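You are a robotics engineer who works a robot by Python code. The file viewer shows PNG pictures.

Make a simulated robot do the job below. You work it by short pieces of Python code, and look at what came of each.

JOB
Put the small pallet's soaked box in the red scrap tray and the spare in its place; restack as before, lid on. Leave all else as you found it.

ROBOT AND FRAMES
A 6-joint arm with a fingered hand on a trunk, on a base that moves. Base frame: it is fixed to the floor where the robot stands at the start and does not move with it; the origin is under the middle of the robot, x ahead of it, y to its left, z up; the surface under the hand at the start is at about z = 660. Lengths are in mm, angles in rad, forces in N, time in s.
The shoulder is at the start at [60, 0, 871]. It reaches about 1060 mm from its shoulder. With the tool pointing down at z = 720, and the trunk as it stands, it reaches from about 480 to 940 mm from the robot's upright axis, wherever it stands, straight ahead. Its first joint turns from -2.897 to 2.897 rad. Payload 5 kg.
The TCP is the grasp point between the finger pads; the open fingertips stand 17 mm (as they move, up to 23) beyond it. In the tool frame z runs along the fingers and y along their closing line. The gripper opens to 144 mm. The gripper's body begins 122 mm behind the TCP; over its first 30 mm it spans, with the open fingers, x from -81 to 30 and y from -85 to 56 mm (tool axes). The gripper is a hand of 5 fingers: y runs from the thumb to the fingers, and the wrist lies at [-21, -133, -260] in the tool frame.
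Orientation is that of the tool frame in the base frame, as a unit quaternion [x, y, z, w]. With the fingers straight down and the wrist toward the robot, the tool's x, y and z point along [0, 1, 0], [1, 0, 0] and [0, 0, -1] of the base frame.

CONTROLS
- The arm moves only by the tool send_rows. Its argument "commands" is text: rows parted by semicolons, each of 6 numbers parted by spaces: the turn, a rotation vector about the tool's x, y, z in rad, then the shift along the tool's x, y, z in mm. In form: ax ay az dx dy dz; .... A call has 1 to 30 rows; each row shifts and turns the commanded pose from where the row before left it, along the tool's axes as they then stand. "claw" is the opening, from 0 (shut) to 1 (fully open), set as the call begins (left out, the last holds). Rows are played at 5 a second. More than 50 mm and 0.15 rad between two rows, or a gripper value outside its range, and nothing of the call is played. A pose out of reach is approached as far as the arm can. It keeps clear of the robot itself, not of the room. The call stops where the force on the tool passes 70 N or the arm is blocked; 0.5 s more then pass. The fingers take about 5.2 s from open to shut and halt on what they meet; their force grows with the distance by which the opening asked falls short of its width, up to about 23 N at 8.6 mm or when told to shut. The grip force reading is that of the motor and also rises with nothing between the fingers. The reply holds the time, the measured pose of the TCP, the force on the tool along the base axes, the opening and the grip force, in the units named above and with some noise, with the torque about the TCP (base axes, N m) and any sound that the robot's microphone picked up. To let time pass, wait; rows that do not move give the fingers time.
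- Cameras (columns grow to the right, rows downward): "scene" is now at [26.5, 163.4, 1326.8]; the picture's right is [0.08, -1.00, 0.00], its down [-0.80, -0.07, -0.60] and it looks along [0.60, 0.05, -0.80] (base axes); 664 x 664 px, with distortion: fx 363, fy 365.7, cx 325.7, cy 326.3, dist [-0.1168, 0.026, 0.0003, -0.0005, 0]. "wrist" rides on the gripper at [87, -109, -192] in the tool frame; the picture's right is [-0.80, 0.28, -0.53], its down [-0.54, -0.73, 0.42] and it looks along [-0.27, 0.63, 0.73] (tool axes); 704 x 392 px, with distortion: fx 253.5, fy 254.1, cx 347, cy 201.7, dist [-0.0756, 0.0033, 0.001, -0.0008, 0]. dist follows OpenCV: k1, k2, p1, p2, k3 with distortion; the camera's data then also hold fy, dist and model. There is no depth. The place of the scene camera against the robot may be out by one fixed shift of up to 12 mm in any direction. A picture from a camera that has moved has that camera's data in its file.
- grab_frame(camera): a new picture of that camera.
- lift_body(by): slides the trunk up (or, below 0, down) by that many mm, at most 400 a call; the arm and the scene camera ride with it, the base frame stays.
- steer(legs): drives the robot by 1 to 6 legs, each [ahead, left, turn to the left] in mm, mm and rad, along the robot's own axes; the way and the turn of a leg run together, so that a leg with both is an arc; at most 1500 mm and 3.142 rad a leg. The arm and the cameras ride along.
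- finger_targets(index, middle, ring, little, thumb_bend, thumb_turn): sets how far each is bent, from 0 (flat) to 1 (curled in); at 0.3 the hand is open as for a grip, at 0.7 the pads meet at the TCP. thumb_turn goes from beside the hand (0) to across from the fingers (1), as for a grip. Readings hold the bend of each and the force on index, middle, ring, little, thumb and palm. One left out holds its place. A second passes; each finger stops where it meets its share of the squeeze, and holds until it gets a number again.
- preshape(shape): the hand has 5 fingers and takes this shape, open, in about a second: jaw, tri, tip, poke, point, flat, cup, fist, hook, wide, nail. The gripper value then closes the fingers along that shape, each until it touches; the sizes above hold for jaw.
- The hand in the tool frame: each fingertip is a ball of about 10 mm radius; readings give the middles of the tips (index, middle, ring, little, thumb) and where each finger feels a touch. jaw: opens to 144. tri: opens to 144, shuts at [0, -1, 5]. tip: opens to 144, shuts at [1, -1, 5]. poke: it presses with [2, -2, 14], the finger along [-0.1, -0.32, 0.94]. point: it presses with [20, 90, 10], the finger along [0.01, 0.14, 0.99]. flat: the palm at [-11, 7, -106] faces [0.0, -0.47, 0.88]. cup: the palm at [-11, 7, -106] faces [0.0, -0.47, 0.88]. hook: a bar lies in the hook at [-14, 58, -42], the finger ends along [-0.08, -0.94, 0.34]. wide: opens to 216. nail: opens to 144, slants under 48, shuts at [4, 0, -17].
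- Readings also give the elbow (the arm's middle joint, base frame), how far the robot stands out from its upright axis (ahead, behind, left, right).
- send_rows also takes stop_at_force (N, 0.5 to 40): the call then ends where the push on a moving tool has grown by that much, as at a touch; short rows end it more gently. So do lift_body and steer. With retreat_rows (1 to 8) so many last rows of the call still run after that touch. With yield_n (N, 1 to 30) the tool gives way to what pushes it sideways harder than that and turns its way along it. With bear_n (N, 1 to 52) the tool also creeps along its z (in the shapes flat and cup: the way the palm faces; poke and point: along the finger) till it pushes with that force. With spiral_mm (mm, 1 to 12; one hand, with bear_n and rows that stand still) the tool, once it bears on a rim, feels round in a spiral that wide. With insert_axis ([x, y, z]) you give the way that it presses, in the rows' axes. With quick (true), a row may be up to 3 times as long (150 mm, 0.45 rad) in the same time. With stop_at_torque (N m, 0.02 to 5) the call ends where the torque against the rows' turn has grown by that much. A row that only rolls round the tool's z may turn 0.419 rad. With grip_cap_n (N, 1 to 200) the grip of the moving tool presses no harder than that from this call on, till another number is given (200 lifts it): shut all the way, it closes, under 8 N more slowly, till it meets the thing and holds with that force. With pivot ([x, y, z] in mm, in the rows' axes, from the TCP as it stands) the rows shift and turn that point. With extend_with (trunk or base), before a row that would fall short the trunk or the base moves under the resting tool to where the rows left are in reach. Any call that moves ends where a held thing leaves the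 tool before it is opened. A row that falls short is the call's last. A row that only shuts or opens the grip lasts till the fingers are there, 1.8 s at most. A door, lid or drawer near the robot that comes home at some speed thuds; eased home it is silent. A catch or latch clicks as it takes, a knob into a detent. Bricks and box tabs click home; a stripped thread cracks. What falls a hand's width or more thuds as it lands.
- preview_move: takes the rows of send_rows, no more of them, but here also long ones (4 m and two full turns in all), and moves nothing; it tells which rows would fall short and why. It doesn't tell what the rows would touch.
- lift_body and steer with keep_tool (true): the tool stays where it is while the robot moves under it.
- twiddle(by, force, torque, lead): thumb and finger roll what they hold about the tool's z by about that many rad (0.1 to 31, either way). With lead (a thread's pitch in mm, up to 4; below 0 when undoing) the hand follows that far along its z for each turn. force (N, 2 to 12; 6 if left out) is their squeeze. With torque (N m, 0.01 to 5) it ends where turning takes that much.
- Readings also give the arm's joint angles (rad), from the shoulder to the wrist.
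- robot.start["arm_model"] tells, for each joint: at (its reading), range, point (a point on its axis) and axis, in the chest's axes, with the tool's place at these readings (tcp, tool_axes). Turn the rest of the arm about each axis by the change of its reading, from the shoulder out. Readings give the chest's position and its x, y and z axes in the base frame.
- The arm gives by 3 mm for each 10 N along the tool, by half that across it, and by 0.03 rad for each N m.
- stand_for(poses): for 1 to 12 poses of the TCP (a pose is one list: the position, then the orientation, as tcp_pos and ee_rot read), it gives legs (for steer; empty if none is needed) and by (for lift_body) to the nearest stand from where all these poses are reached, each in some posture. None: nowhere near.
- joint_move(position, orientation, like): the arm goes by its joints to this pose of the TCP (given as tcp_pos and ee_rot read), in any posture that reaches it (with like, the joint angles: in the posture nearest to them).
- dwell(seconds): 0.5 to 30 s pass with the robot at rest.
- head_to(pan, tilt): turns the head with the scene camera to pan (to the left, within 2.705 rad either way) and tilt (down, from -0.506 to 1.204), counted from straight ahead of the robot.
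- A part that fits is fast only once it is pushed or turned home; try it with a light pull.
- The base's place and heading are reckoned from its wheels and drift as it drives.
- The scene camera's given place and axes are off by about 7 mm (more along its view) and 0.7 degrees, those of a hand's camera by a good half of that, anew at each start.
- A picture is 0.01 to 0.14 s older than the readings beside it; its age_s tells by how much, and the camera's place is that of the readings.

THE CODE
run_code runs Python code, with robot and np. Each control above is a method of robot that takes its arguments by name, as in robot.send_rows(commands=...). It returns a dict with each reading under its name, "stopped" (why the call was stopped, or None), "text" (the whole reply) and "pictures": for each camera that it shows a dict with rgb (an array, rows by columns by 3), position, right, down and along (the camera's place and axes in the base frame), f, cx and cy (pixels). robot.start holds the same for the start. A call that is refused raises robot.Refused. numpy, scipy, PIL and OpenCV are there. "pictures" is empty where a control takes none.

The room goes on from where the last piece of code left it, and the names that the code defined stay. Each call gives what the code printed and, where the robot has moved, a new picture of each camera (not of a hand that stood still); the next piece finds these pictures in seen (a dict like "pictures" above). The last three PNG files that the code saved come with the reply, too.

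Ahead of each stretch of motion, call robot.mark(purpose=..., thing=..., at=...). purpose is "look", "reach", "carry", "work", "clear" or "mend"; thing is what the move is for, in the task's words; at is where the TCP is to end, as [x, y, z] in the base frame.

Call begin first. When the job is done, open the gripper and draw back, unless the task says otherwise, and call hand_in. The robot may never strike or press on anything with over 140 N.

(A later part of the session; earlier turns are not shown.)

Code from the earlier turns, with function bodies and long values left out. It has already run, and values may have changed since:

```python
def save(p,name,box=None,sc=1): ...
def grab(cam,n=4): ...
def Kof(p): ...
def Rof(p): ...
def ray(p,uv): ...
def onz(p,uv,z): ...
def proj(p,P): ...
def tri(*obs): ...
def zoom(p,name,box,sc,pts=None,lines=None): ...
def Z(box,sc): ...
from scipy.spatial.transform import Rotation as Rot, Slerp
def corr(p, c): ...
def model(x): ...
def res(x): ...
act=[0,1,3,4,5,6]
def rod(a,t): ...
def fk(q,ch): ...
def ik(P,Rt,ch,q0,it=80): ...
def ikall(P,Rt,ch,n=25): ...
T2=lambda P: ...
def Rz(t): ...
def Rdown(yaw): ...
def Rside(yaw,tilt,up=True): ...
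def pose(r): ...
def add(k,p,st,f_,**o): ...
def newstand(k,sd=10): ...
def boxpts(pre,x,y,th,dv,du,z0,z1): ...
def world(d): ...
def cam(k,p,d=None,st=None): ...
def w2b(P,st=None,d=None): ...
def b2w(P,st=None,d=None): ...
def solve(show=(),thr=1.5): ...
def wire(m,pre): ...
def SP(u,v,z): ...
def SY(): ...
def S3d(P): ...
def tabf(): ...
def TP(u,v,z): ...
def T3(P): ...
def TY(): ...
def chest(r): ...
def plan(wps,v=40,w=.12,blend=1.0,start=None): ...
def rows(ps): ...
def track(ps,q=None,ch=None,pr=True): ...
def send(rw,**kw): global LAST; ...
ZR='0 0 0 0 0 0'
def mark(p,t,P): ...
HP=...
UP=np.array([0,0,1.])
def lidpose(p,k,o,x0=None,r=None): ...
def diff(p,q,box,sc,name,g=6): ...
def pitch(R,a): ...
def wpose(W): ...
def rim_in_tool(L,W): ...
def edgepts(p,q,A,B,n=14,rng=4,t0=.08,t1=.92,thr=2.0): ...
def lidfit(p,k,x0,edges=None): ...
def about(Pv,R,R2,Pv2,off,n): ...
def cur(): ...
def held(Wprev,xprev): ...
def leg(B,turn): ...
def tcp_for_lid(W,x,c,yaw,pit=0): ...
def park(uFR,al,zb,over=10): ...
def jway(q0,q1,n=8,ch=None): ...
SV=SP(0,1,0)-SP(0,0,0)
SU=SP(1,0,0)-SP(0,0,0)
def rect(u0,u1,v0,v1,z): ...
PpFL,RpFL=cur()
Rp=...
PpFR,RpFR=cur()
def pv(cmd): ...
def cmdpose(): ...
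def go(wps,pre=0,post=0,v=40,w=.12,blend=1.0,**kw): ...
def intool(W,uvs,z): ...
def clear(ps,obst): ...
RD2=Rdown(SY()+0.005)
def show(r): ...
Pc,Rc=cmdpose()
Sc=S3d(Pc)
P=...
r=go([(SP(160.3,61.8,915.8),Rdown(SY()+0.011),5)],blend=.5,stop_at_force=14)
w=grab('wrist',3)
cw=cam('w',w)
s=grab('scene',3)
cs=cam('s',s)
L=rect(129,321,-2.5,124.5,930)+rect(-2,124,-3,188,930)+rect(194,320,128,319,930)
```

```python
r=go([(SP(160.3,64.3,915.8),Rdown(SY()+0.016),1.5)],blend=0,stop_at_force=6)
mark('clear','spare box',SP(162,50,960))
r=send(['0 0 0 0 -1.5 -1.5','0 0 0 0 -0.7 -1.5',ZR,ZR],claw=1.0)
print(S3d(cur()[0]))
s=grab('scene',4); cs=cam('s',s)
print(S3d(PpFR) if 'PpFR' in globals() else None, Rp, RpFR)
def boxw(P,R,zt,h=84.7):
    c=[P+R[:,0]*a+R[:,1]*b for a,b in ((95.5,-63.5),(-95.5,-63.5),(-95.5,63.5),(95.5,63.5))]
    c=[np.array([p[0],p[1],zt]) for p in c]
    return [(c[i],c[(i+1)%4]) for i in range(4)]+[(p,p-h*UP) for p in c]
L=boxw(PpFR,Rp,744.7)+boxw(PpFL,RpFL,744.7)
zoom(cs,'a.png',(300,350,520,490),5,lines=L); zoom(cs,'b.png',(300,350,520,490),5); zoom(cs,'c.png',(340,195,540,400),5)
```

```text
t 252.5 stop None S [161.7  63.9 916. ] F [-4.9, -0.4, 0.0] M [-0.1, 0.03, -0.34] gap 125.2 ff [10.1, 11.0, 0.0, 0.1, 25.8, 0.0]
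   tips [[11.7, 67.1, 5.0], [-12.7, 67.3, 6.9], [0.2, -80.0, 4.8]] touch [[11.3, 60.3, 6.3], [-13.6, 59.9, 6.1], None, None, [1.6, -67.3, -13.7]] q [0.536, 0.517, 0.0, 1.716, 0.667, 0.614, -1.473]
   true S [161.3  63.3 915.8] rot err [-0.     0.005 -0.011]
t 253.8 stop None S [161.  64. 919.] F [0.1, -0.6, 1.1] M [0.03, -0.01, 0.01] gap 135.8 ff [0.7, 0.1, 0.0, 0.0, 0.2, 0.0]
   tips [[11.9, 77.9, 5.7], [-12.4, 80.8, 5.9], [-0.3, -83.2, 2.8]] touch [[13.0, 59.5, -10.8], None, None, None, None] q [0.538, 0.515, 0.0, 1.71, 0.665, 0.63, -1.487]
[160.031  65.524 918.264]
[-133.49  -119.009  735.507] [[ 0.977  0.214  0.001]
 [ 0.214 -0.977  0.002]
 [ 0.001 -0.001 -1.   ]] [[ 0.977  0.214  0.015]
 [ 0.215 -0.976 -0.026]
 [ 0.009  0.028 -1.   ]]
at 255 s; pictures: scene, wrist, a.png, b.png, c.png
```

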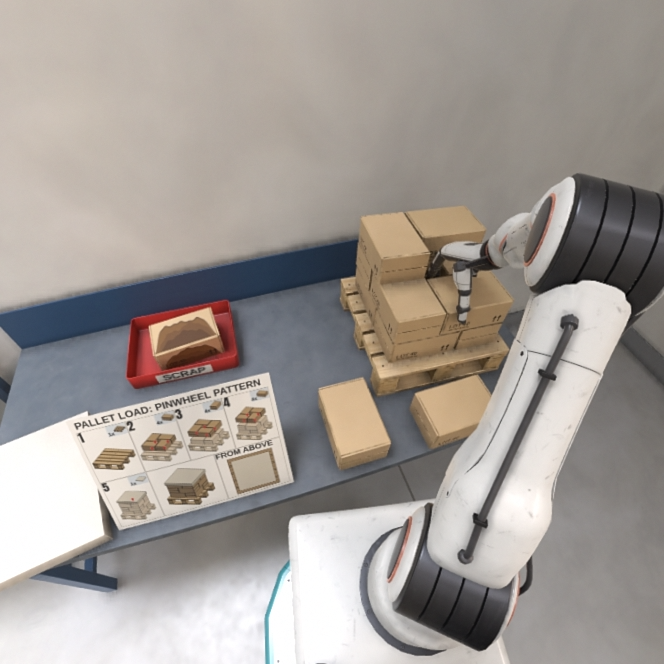

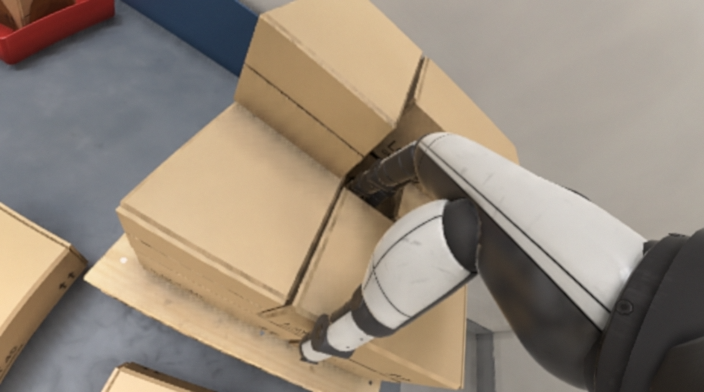

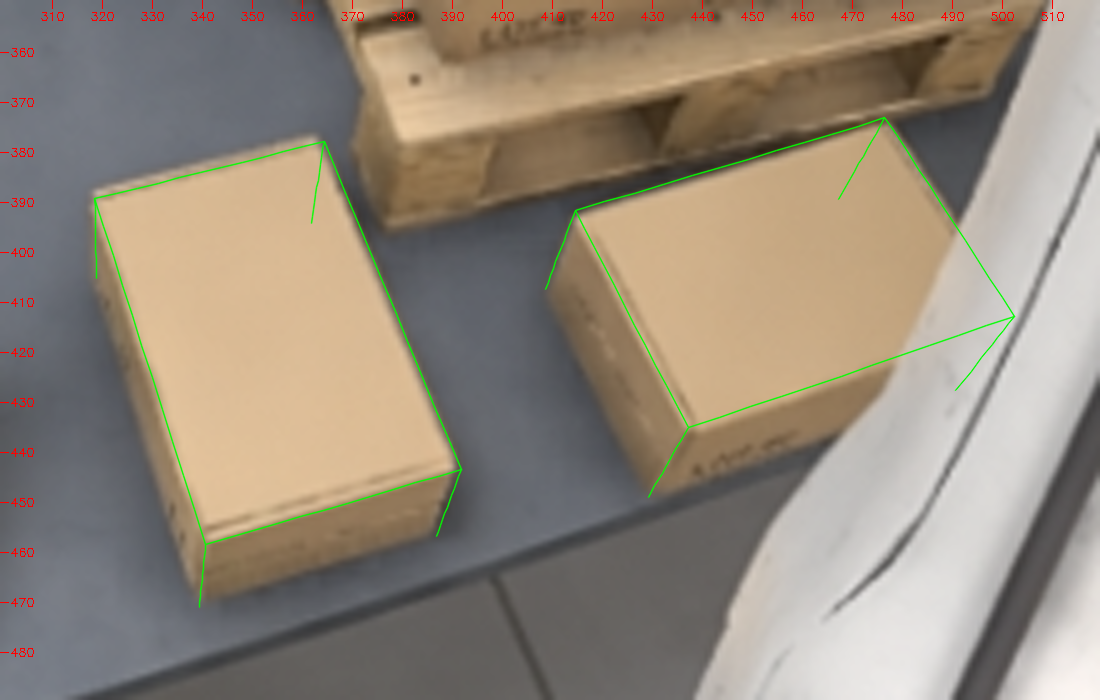

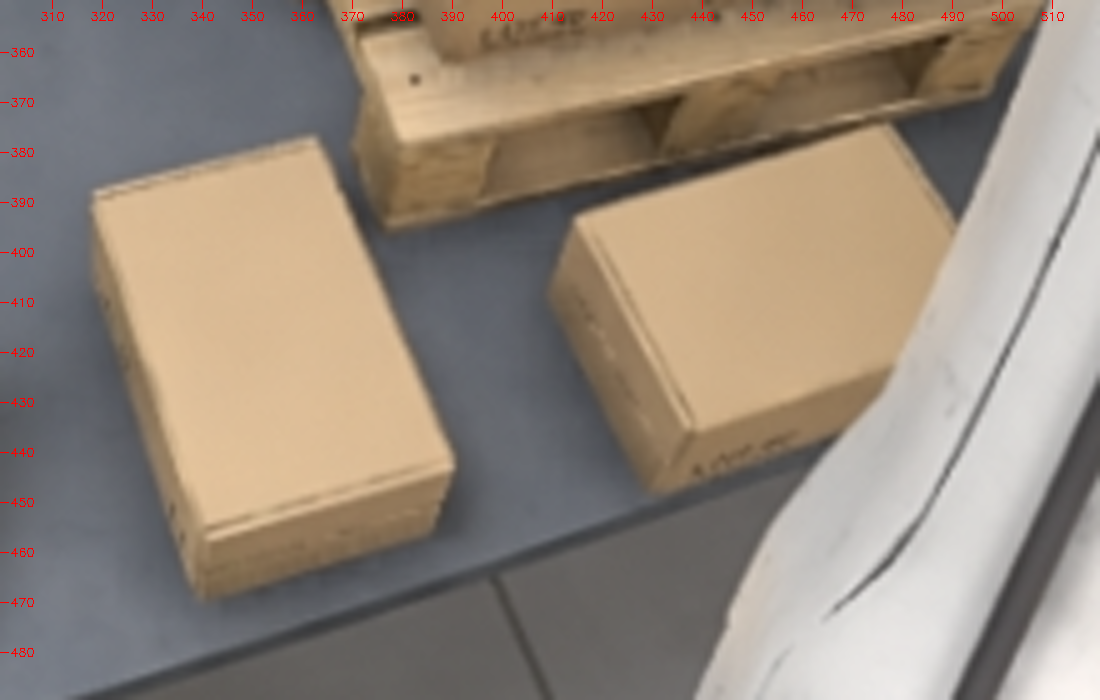

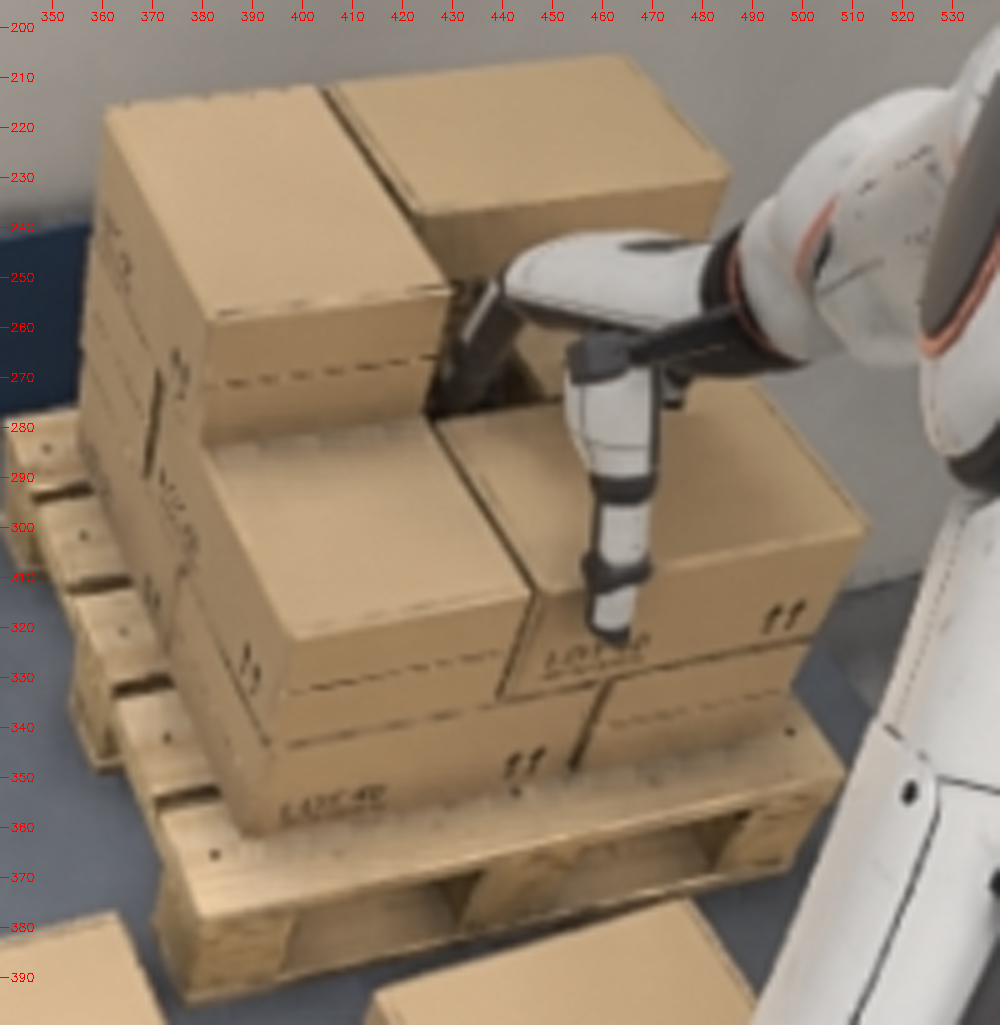

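```python
print(np.array(HP).shape,np.array(HP).min(0),np.array(HP).max(0))
def hclear(ps,obst,fr=None,pts=None):
    fr=fr or S3d; pts=np.array(HP) if pts is None else pts; out=[]
    for lo,hi in obst:
        ds=[np.linalg.norm(np.maximum(0,np.maximum(np.array(lo)-X,X-np.array(hi))),axis=1).min() for X in [fr(p_+pts@r_.T) for p_,r_ in ps]]
        out.append((round(float(min(ds)),1),int(np.argmin(ds))))
    print('hand clearances',out)
# open tri hand as points
def seg(a,b,r,n=6):
    o=[]
    for t in np.linspace(0,1,n):
        c=np.array(a)*(1-t)+np.array(b)*t
        o+=[c+r*d for d in np.vstack([np.eye(3),-np.eye(3)])]
    return o
HT=np.array(seg((12,82,4),(20,55,-70),13)+seg((-12,84,5),(-8,70,-70),18)+seg((0,-84,3),(10,-60,-90),12)+seg((-34,-6,-93),(-34,45,-70),12)+seg((-55,-8,-101),(-60,40,-80),12)+[[x,y,z] for x in(-82,34) for y in(-85,0,56) for z in(-122,-150)]+seg((87,-109,-192),(30,-109,-192),22))
RpD=Rdown(SY()-np.pi/2+0.048); Pg=PpFR-1.5*SU+1.5*SV if not callable(SU) else PpFR-1.5*SU()+1.5*SV(); Pg[2]=728.6
print(Rot.from_matrix(RpD@Rp.T).as_rotvec())
OB=[([-3,-4,758],[322,320,930]),([-2,128,930],[124,320,1015]),([128,192,930],[322,318,1015])]
wps=[(SP(161,61,962),RD2,12),(SP(150,10,985),Rdown(SY()-0.15),25),(SP(20,-70,985),Rdown(SY()-0.95),40),(Pg+[0,0,215],RpD,40),(Pg+[0,0,45],RpD,35)]
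ps=plan(wps,start=cmdpose(),w=.14); Q=track(ps); hclear(ps[5:],OB,pts=HT); hclear(ps,OB,pts=HT); print(Q[:,act].round(2))
print(robot.preview_move(commands='; '.join(rows(ps)))['text'][:300])
```

```text
(11, 3) [ -70. -133. -260.] [87. 91.  6.]
[-0.002  0.001  0.002]
23 rows; err 0.0001 max step 0.6 min [-0.42 -0.1   1.71 -1.2   0.32 -1.5 ] max [0.55 0.51 2.36 0.68 1.24 2.41] end [-0.42  0.48  2.31 -1.2   0.93  2.41]
hand clearances [(11.5, 0), (9.5, 0), (38.5, 0)]
hand clearances [(0.0, 0), (5.3, 0), (28.0, 2)]
[[ 0.54  0.51  1.72  0.68  0.62 -1.5 ]
 [ 0.54  0.51  1.72  0.67  0.63 -1.49]
 [ 0.54  0.49  1.72  0.64  0.64 -1.47]
 [ 0.54  0.47  1.71  0.61  0.66 -1.44]
 [ 0.54  0.46  1.71  0.58  0.67 -1.41]
 [ 0.54  0.41  1.74  0.56  0.66 -1.37]
 [ 0.55  0.34  1.82  0.56  0.63 -1.3 ]
 [ 0.54  0.26  1.91  0.54  0.56 -1.18]
 [ 0.51  0.18  2.01  0.46  0.45 -0.94]
 [ 0.44  0.1   2.11  0.22  0.35 -0.5 ]
 [ 0.37  0.03  2.19 -0.21  0.32  0.09]
 [ 0.29 -0.03  2.26 -0.64  0.38  0.64]
 [ 0.19 -0.07  2.3  -0.89  0.51  1.  ]
 [ 0.08 -0.1   2.34 -1.03  0.67  1.25]
 [-0.05 -0.1   2.36 -1.11  0.84  1.45]
 [-0.18 -0.07  2.36 -1.14  1.01  1.61]
 [-0.3  -0.02  2.34 -1.12  1.16  1.75]
 [-0.39  0.04  2.32 -1.09  1.24  1.87]
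 [-0.42  0.11  2.32 -1.08  1.21  1.98]
 [-0.42  0.2   2.33 -1.1   1.13  2.08]
 [-0.42  0.29  2.33 -1.12  1.06  2.19]
 [-0.42  0.38  2.32 -1.16  0.99  2.3 ]
 [-0.42  0.46  2.31 -1.19  0.94  2.38]
 [-0.42  0.48  2.31 -1.2   0.93  2.41]]
every row is in reach
fingertips at the last pose, as now bent (base frame): [[405.0, 380.0, 769.0], [380.0, 372.0, 768.0], [338.0, 457.0, 853.0], [322.0, 456.0, 862.0], [357.0, 536.0, 772.0]]
at 259 s; pictures: scene, wrist
```

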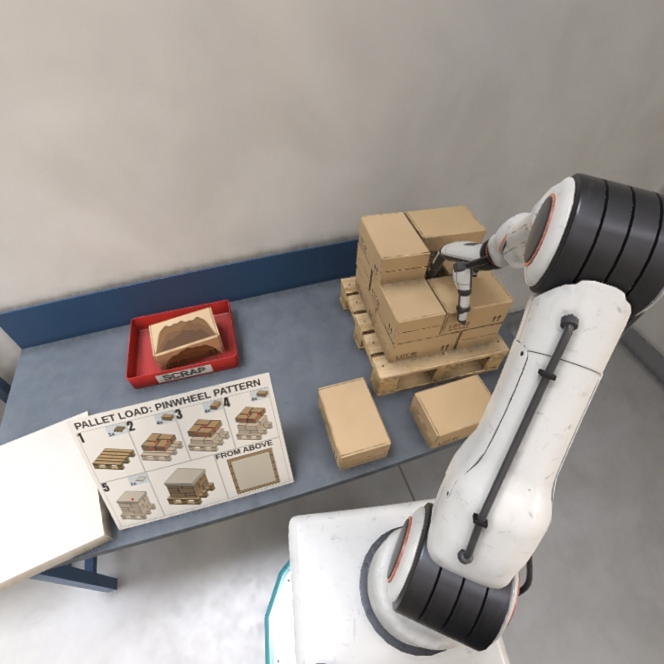

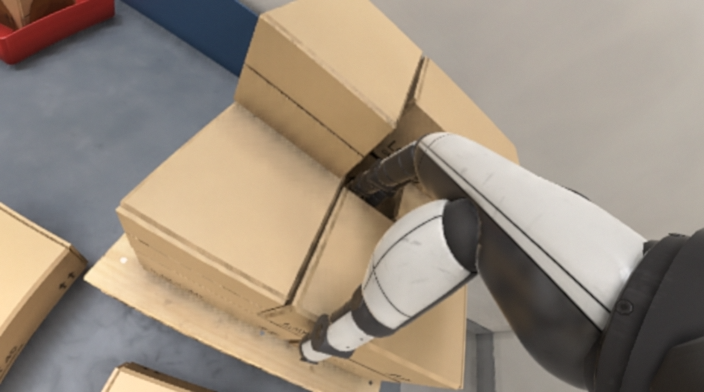

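```python
wps=[(SP(162,61,965),RD2,12),(SP(155,15,1005),Rdown(SY()-0.15),25),(SP(20,-50,1005),Rdown(SY()-0.95),30),(Pg+[0,0,225],RpD,40),(Pg+[0,0,45],RpD,35)]
ps=plan(wps,start=cmdpose(),w=.11); Q=track(ps); hclear(ps[5:],OB,pts=HT)
mark('reach','top front-right box',Pg)
r=go(wps,w=.11)
w=grab('wrist',3); cw=cam('w',w)
zoom(cw,'a.png',(160,60,520,392),3,lines=boxw(Pg,RpD,744.7))
```

```text
27 rows; err 0.0001 max step 0.42 min [-0.42 -0.09  1.71 -1.2   0.39 -1.5 ] max [0.55 0.51 2.33 0.68 1.27 2.41] end [-0.42  0.48  2.31 -1.2   0.93  2.41]
hand clearances [(11.3, 0), (9.1, 0), (32.6, 0)]
t 269.0 stop None S [-135.5 -117.8  775.3] F [0.7, -0.8, 0.5] M [0.03, -0.02, 0.03] gap 135.8 ff [0.0, 0.0, 0.0, 0.0, 0.1, 0.0]
   tips [[12.6, 80.2, 5.5], [-12.9, 81.1, 6.0], [-0.3, -83.2, 2.8]] touch None q [-0.417, 0.478, 0.0, 2.311, -1.204, 0.929, 2.405]
   true S [-134.5 -116.5  774.6] rot err [-0.002  0.001 -0.   ]
at 270 s; pictures: scene, wrist, a.png
```

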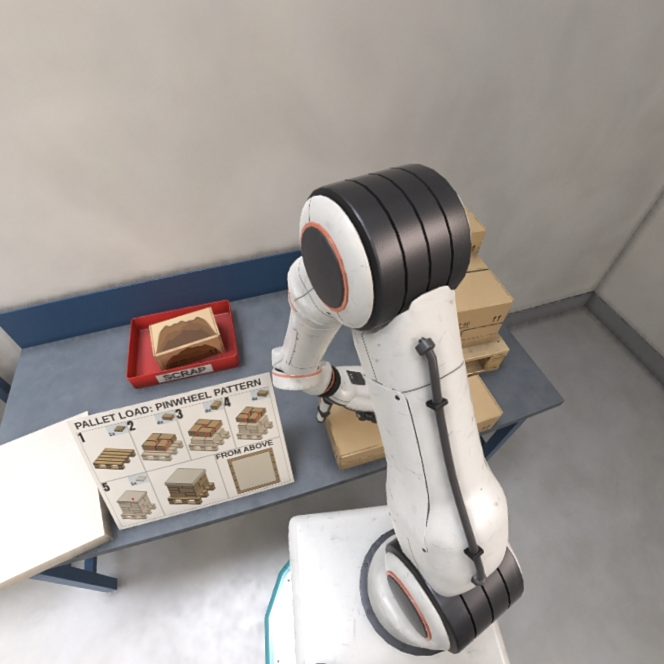

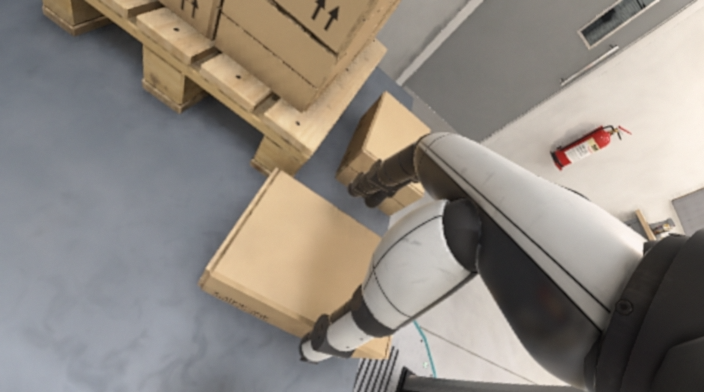

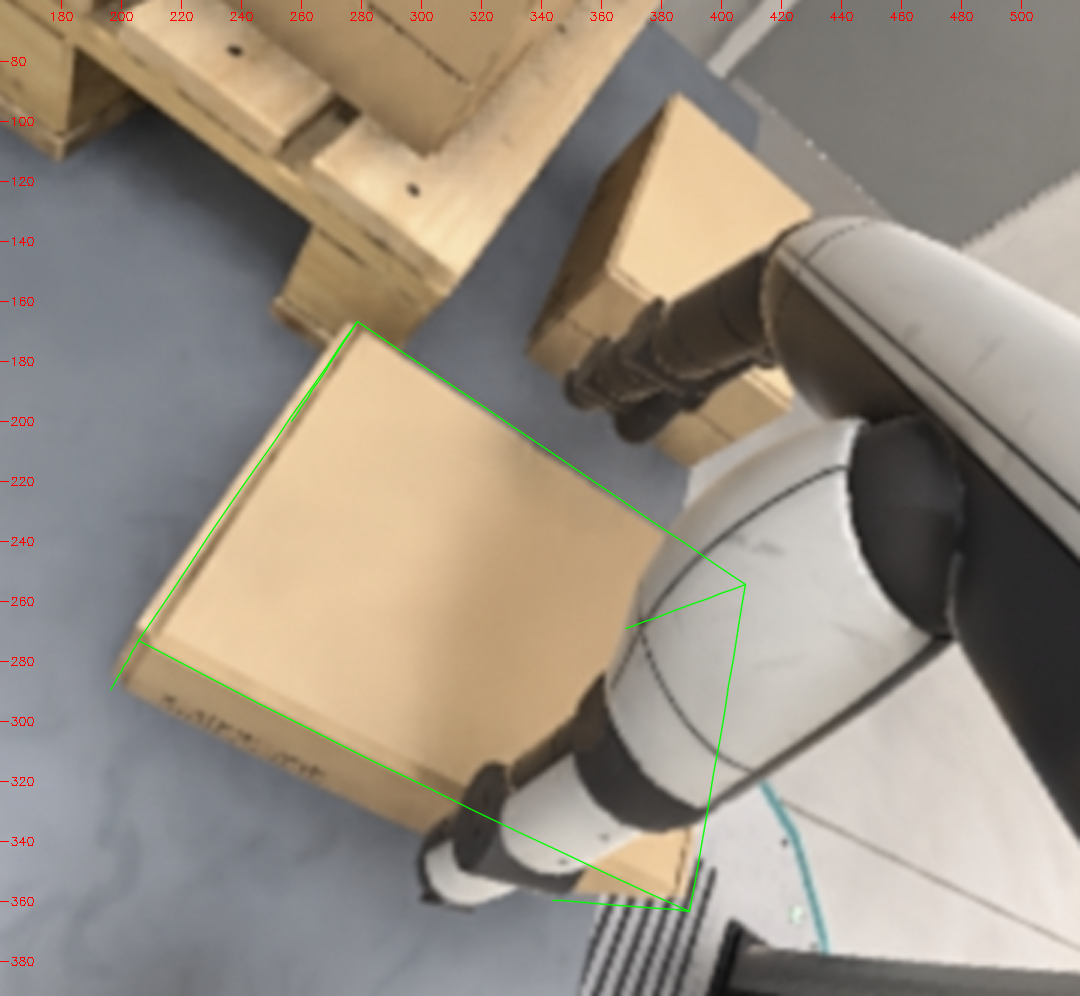

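```python
su=SU() if callable(SU) else SU; sv=SV() if callable(SV) else SV
Pg2=Pg+1.0*sv-0.5*su; Pg2[2]=728.0
r=go([(Pg2+[0,0,14],RpD,5),(Pg2,RpD,4)],blend=0,stop_at_force=5)
if abs(cur()[0][2]-728.5)<3.5:
    r=send([ZR]*7,claw=0)
P,R=cur(); print(S3d(P))
w=grab('wrist',3); cw=cam('w',w); wFRg=w
zoom(cw,'a.png',(160,60,520,392),3,lines=boxw(P,R,744.7))
```

```text
t 276.1 stop None S [-135.5 -116.5  730. ] F [1.0, -1.9, 2.6] M [-0.16, -0.04, 0.0] gap 137.2 ff [3.3, 0.0, 0.0, 0.0, 0.0, 0.0]
   tips [[13.1, 82.1, 3.4], [-12.9, 81.1, 6.0], [-0.3, -83.2, 2.8]] touch [[13.5, 63.4, -14.7], None, None, None, None] q [-0.419, 0.616, 0.0, 2.269, -1.272, 0.873, 2.545]
   true S [-134.9 -115.4  729.9] rot err [-0.006 -0.001 -0.002]
t 279.3 stop None S [-136.9 -117.   729.6] F [1.2, 1.8, 2.3] M [-0.14, -0.01, 0.01] gap 126.1 ff [11.2, 10.0, 0.0, 0.1, 23.2, 0.0]
   tips [[11.8, 78.1, 6.3], [-12.8, 71.3, 6.2], [0.1, -70.8, 5.0]] touch [[13.1, 64.8, -16.0], [-13.3, 64.3, 6.5], None, None, [1.0, -62.7, -7.0]] q [-0.421, 0.618, 0.0, 2.269, -1.272, 0.871, 2.545]
[-137.301 -115.68   728.981]
at 279 s; pictures: scene, wrist, a.png
```

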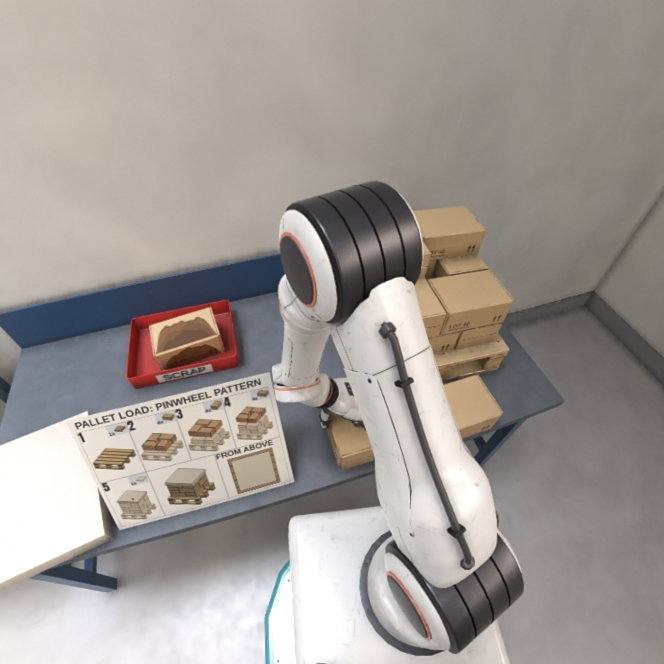

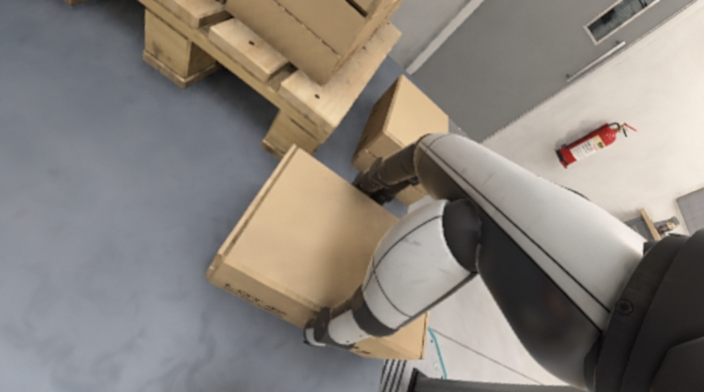

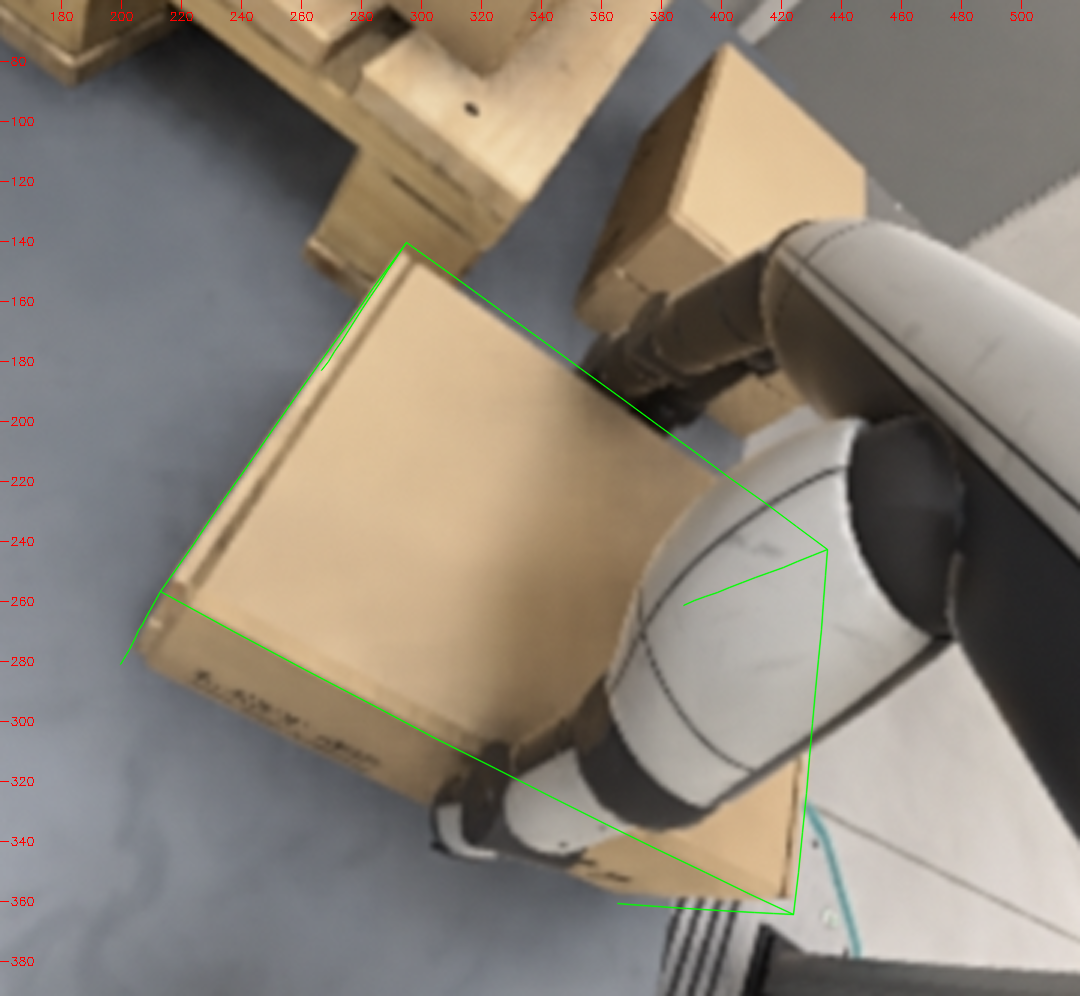

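```python
RR2=Rdown(SY()-np.pi/2+0.003)
OB=[([-3,-4,758],[322,320,930]),([-2,128,930],[124,320,1015]),([128,192,930],[322,318,1015]),([-40,-42,660],[360,360,758])]
Pc,Rc=cmdpose()
wps=[(Pc+[0,0,25],RpD,10),(Pc+[0,0,300]+10*sv,RpD,32),(SP(20,-20,1034),RR2,32),(SP(225,5,1034),RR2,32),(SP(258,50,1028),RR2,20),(SP(258,82,1012),RR2,12)]
ps=plan(wps,start=(Pc,Rc)); Q=track(ps); c=clear(ps,OB); print(Q[:,act].round(2))
t=robot.preview_move(commands='; '.join(rows(ps)[:30]))['text'][:200]; print(t)
```

```text
32 rows; err 0.0001 max step 0.1 min [-0.42 -0.05  1.31 -1.28  0.86  1.09] max [ 0.36  0.62  2.32 -1.01  1.48  2.55] end [ 0.34  0.61  1.31 -1.01  1.18  1.09]
clearances [np.float64(14.0), np.float64(31.8), np.float64(13.8), np.float64(35.3)]
[[-0.42  0.62  2.27 -1.28  0.86  2.55]
 [-0.42  0.61  2.28 -1.27  0.86  2.55]
 [-0.42  0.59  2.28 -1.26  0.87  2.52]
 [-0.42  0.56  2.29 -1.25  0.89  2.49]
 [-0.42  0.5   2.3  -1.22  0.92  2.43]
 [-0.41  0.42  2.32 -1.18  0.96  2.34]
 [-0.41  0.33  2.32 -1.14  1.02  2.24]
 [-0.41  0.25  2.32 -1.11  1.09  2.14]
 [-0.41  0.18  2.31 -1.09  1.16  2.04]
 [-0.41  0.11  2.3  -1.08  1.23  1.95]
 [-0.41  0.05  2.27 -1.08  1.31  1.85]
 [-0.41 -0.01  2.24 -1.08  1.39  1.77]
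 [-0.4  -0.05  2.2  -1.09  1.46  1.68]
 [-0.36 -0.05  2.17 -1.1   1.48  1.63]
 [-0.29 -0.03  2.14 -1.1   1.45  1.59]
 [-0.22  0.    2.1  -1.11  1.41  1.55]
 [-0.15  0.04  2.05 -1.1   1.37  1.52]
 [-0.09  0.08  2.   -1.1   1.35  1.48]
 [-0.03  0.12  1.95 -1.1   1.32  1.45]
 [ 0.03  0.15  1.91 -1.09  1.28  1.41]
 [ 0.09  0.18  1.88 -1.08  1.24  1.38]
 [ 0.15  0.21  1.85 -1.07  1.21  1.34]
 [ 0.2   0.24  1.8  -1.06  1.18  1.3 ]
 [ 0.26  0.28  1.75 -1.05  1.15  1.25]
 [ 0.31  0.32  1.7  -1.03  1.12  1.21]
 [ 0.34  0.36  1.63 -1.02  1.12  1.17]
 [ 0.35  0.42  1.56 -1.01  1.12  1.14]
 [ 0.36  0.47  1.49 -1.01  1.14  1.11]
 [ 0.36  0.51  1.43 -1.01  1.15  1.1 ]
 [ 0.35  0.55  1.38 -1.01  1.16  1.09]
 [ 0.35  0.58  1.35 -1.01  1.17  1.09]
 [ 0.34  0.61  1.32 -1.01  1.18  1.09]
 [ 0.34  0.61  1.31 -1.01  1.18  1.09]]
every row is in reach
fingertips at the last pose, as now bent (base frame): [[653.0, 25.0, 1011.0], [627.0, 27.0, 1011.0], [591.0, 101.0, 1109.0], [575.0, 99.0, 1117.0], [616.0, 170.0, 1012.0]]
at 279 s; pictures: scene, wrist
```

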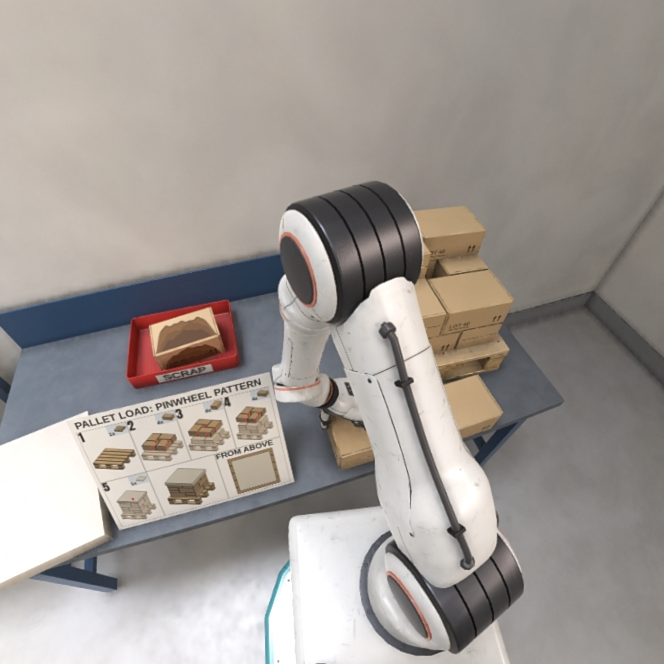

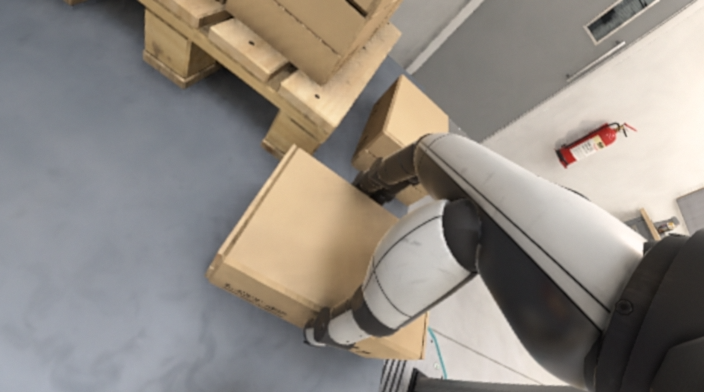

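```python
wps=[(Pc+[0,0,22],RpD,11),(Pc+[0,0,300]+10*sv,RpD,34),(SP(20,-20,1034),RR2,34),(SP(225,5,1034),RR2,34),(SP(258,50,1030),RR2,22),(SP(258,80,1018),RR2,14)]
ps=plan(wps,start=(Pc,Rc)); Q=track(ps); c=clear(ps,OB)
mark('carry','top front-right box',SP(258,92,999))
r=go(wps)
P,R=cur(); w=grab('wrist',3); cw=cam('w',w); s=grab('scene',3); cs=cam('s',s)
L=boxw(P,R,P[2]+16)+rect(128,321,192,317,1014.3)+rect(-2,124,128,319,1014.3)
zoom(cw,'a.png',(100,20,500,392),3,lines=L); zoom(cs,'c.png',(340,170,560,400),5,lines=L)
```

```text
29 rows; err 0.0001 max step 0.11 min [-0.42 -0.05  1.31 -1.28  0.86  1.08] max [ 0.36  0.62  2.32 -1.01  1.48  2.55] end [ 0.34  0.6   1.31 -1.01  1.19  1.08]
clearances [np.float64(20.0), np.float64(31.5), np.float64(15.8), np.float64(35.3)]
t 286.3 stop None S [ 257.4   79.2 1016.5] F [-0.9, 0.4, -9.3] M [0.0, -0.02, -0.03] gap 126.9 ff [10.6, 11.6, 0.1, 0.0, 23.3, 0.1]
   tips [[11.9, 78.6, 5.1], [-12.8, 71.3, 6.2], [0.1, -70.8, 5.0]] touch [[12.9, 65.0, -15.0], [-12.4, 64.9, 6.6], None, None, [-0.5, -61.9, -6.4]] q [0.337, 0.595, 0.0, 1.325, -1.011, 1.187, 1.086]
   true S [ 255.9   80.2 1016.8] rot err [0.001 0.001 0.005]
at 286 s; pictures: scene, wrist, a.png, c.png
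```

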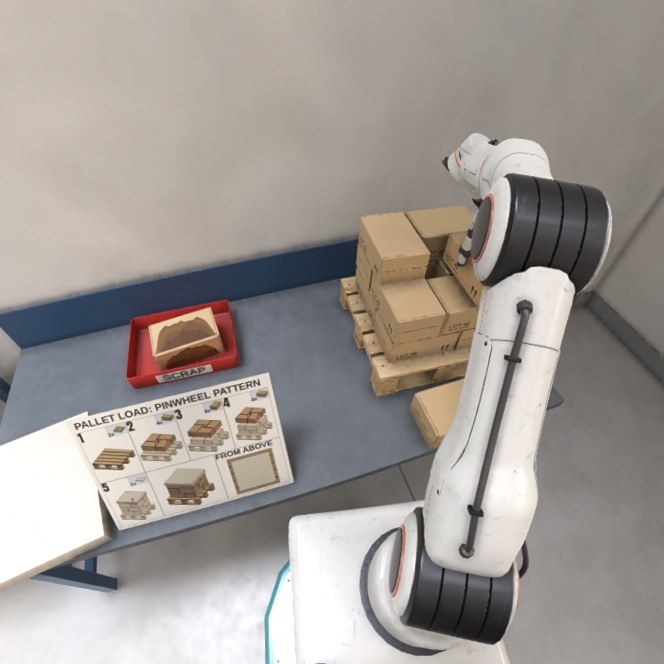

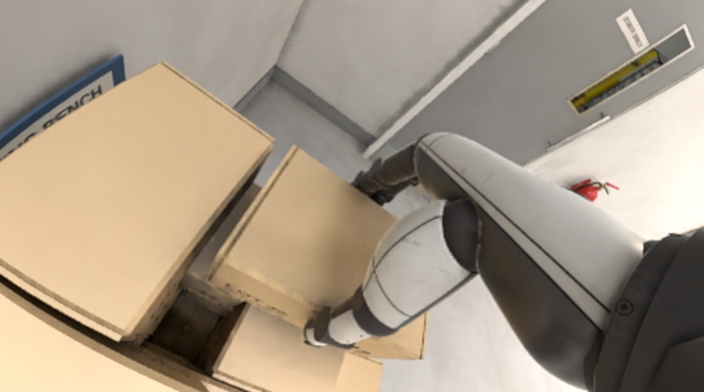

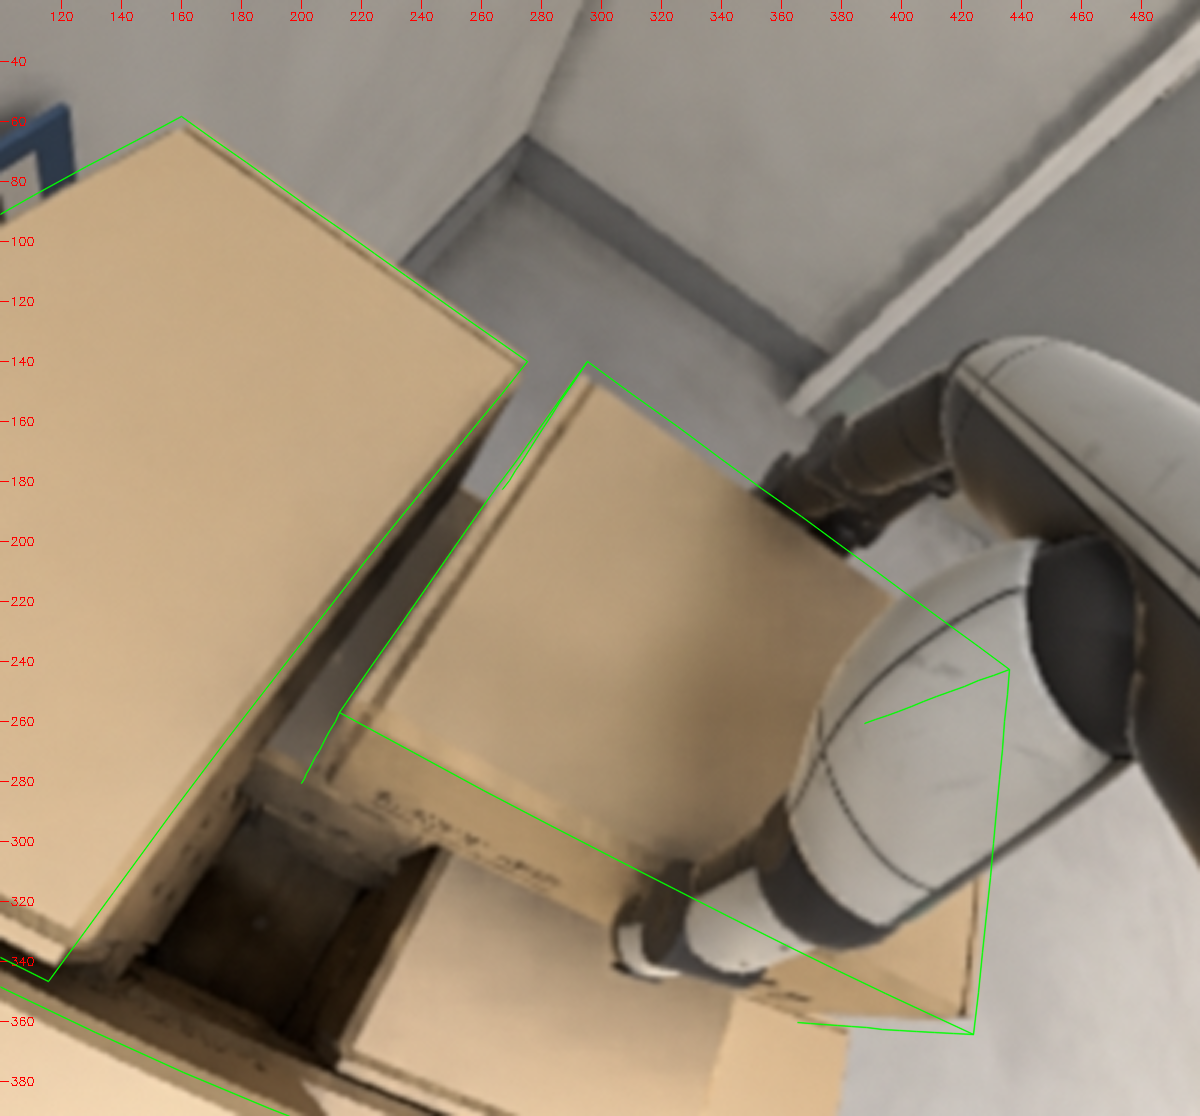

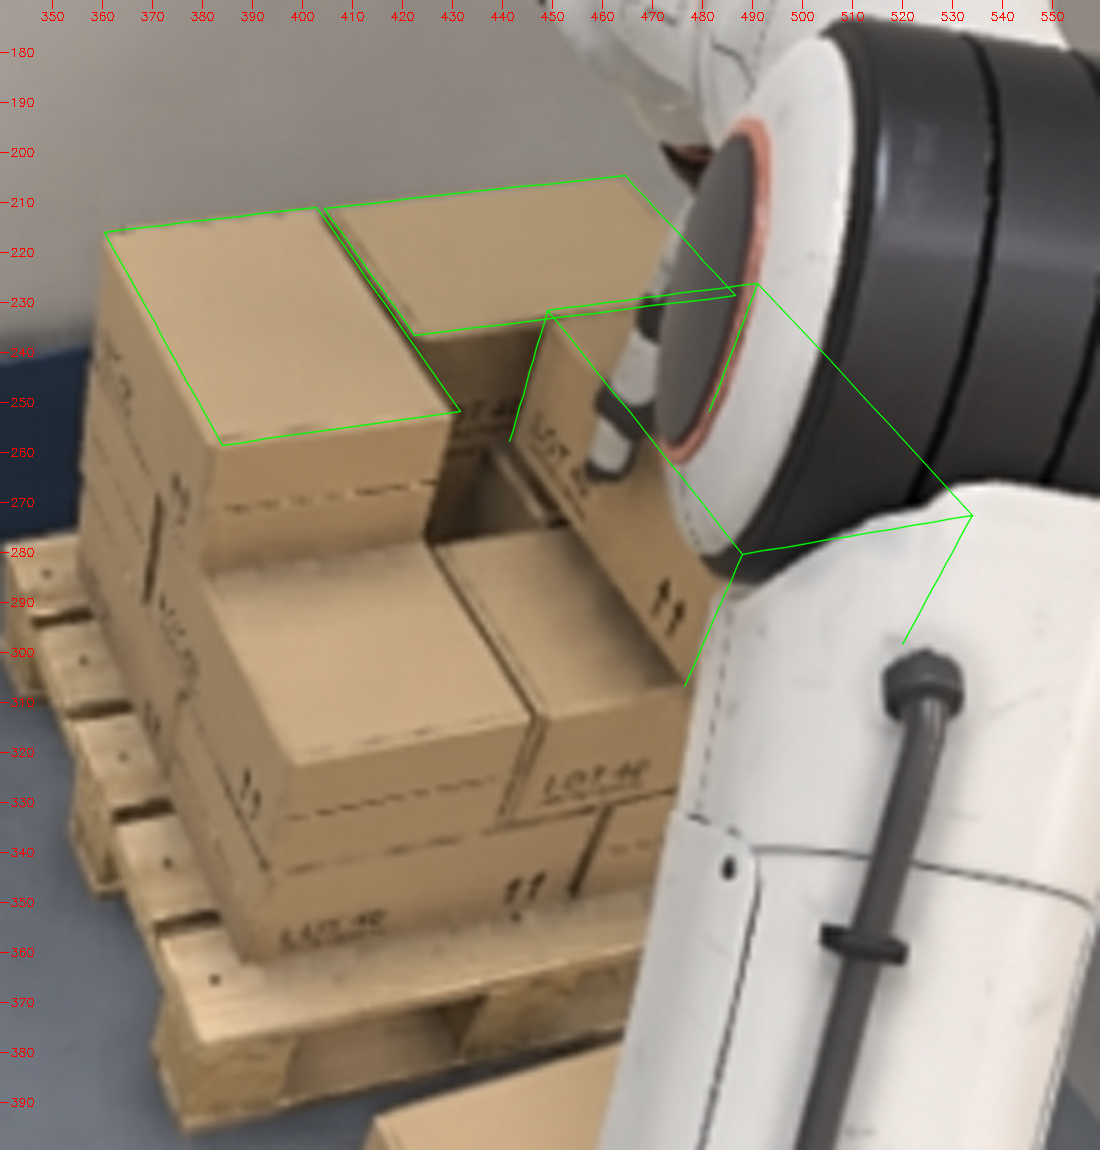

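```python
RR3=Rdown(SY()-np.pi/2-0.001)
r=go([(SP(258,91.3,1006),RR3,5),(SP(258,91.3,992),RR3,2.5)],blend=0,stop_at_force=7)
P,R=cur(); w=grab('wrist',3); cw=cam('w',w)
L=boxw(P,R,P[2]+16)+rect(128,321,192,317,1014.3)+rect(-2,124,128,319,1014.3)
zoom(cw,'a.png',(100,20,500,392),3)
```

```text
t 288.6 stop stopped in row 9: the force on the tool changed by as much as was asked; the commanded pose now lies on the row's line, as far along as the tool got S [256.5  91.7 999.1] F [-0.2, 0.8, -6.6] M [-0.17, -0.06, -0.03] gap 126.9 ff [10.9, 11.4, 0.1, 0.0, 24.1, 0.0]
   tips [[11.9, 78.6, 5.1], [-12.8, 71.3, 6.2], [0.1, -70.8, 5.0]] touch [[12.8, 64.9, -15.5], [-12.9, 65.1, 5.9], None, None, [1.2, -62.7, -7.4]] q [0.326, 0.649, 0.0, 1.281, -1.023, 1.19, 1.108]
   true S [ 257.8   92.6 1000.4] rot err [-0.004  0.003 -0.   ]
at 289 s; pictures: scene, wrist, a.png
```

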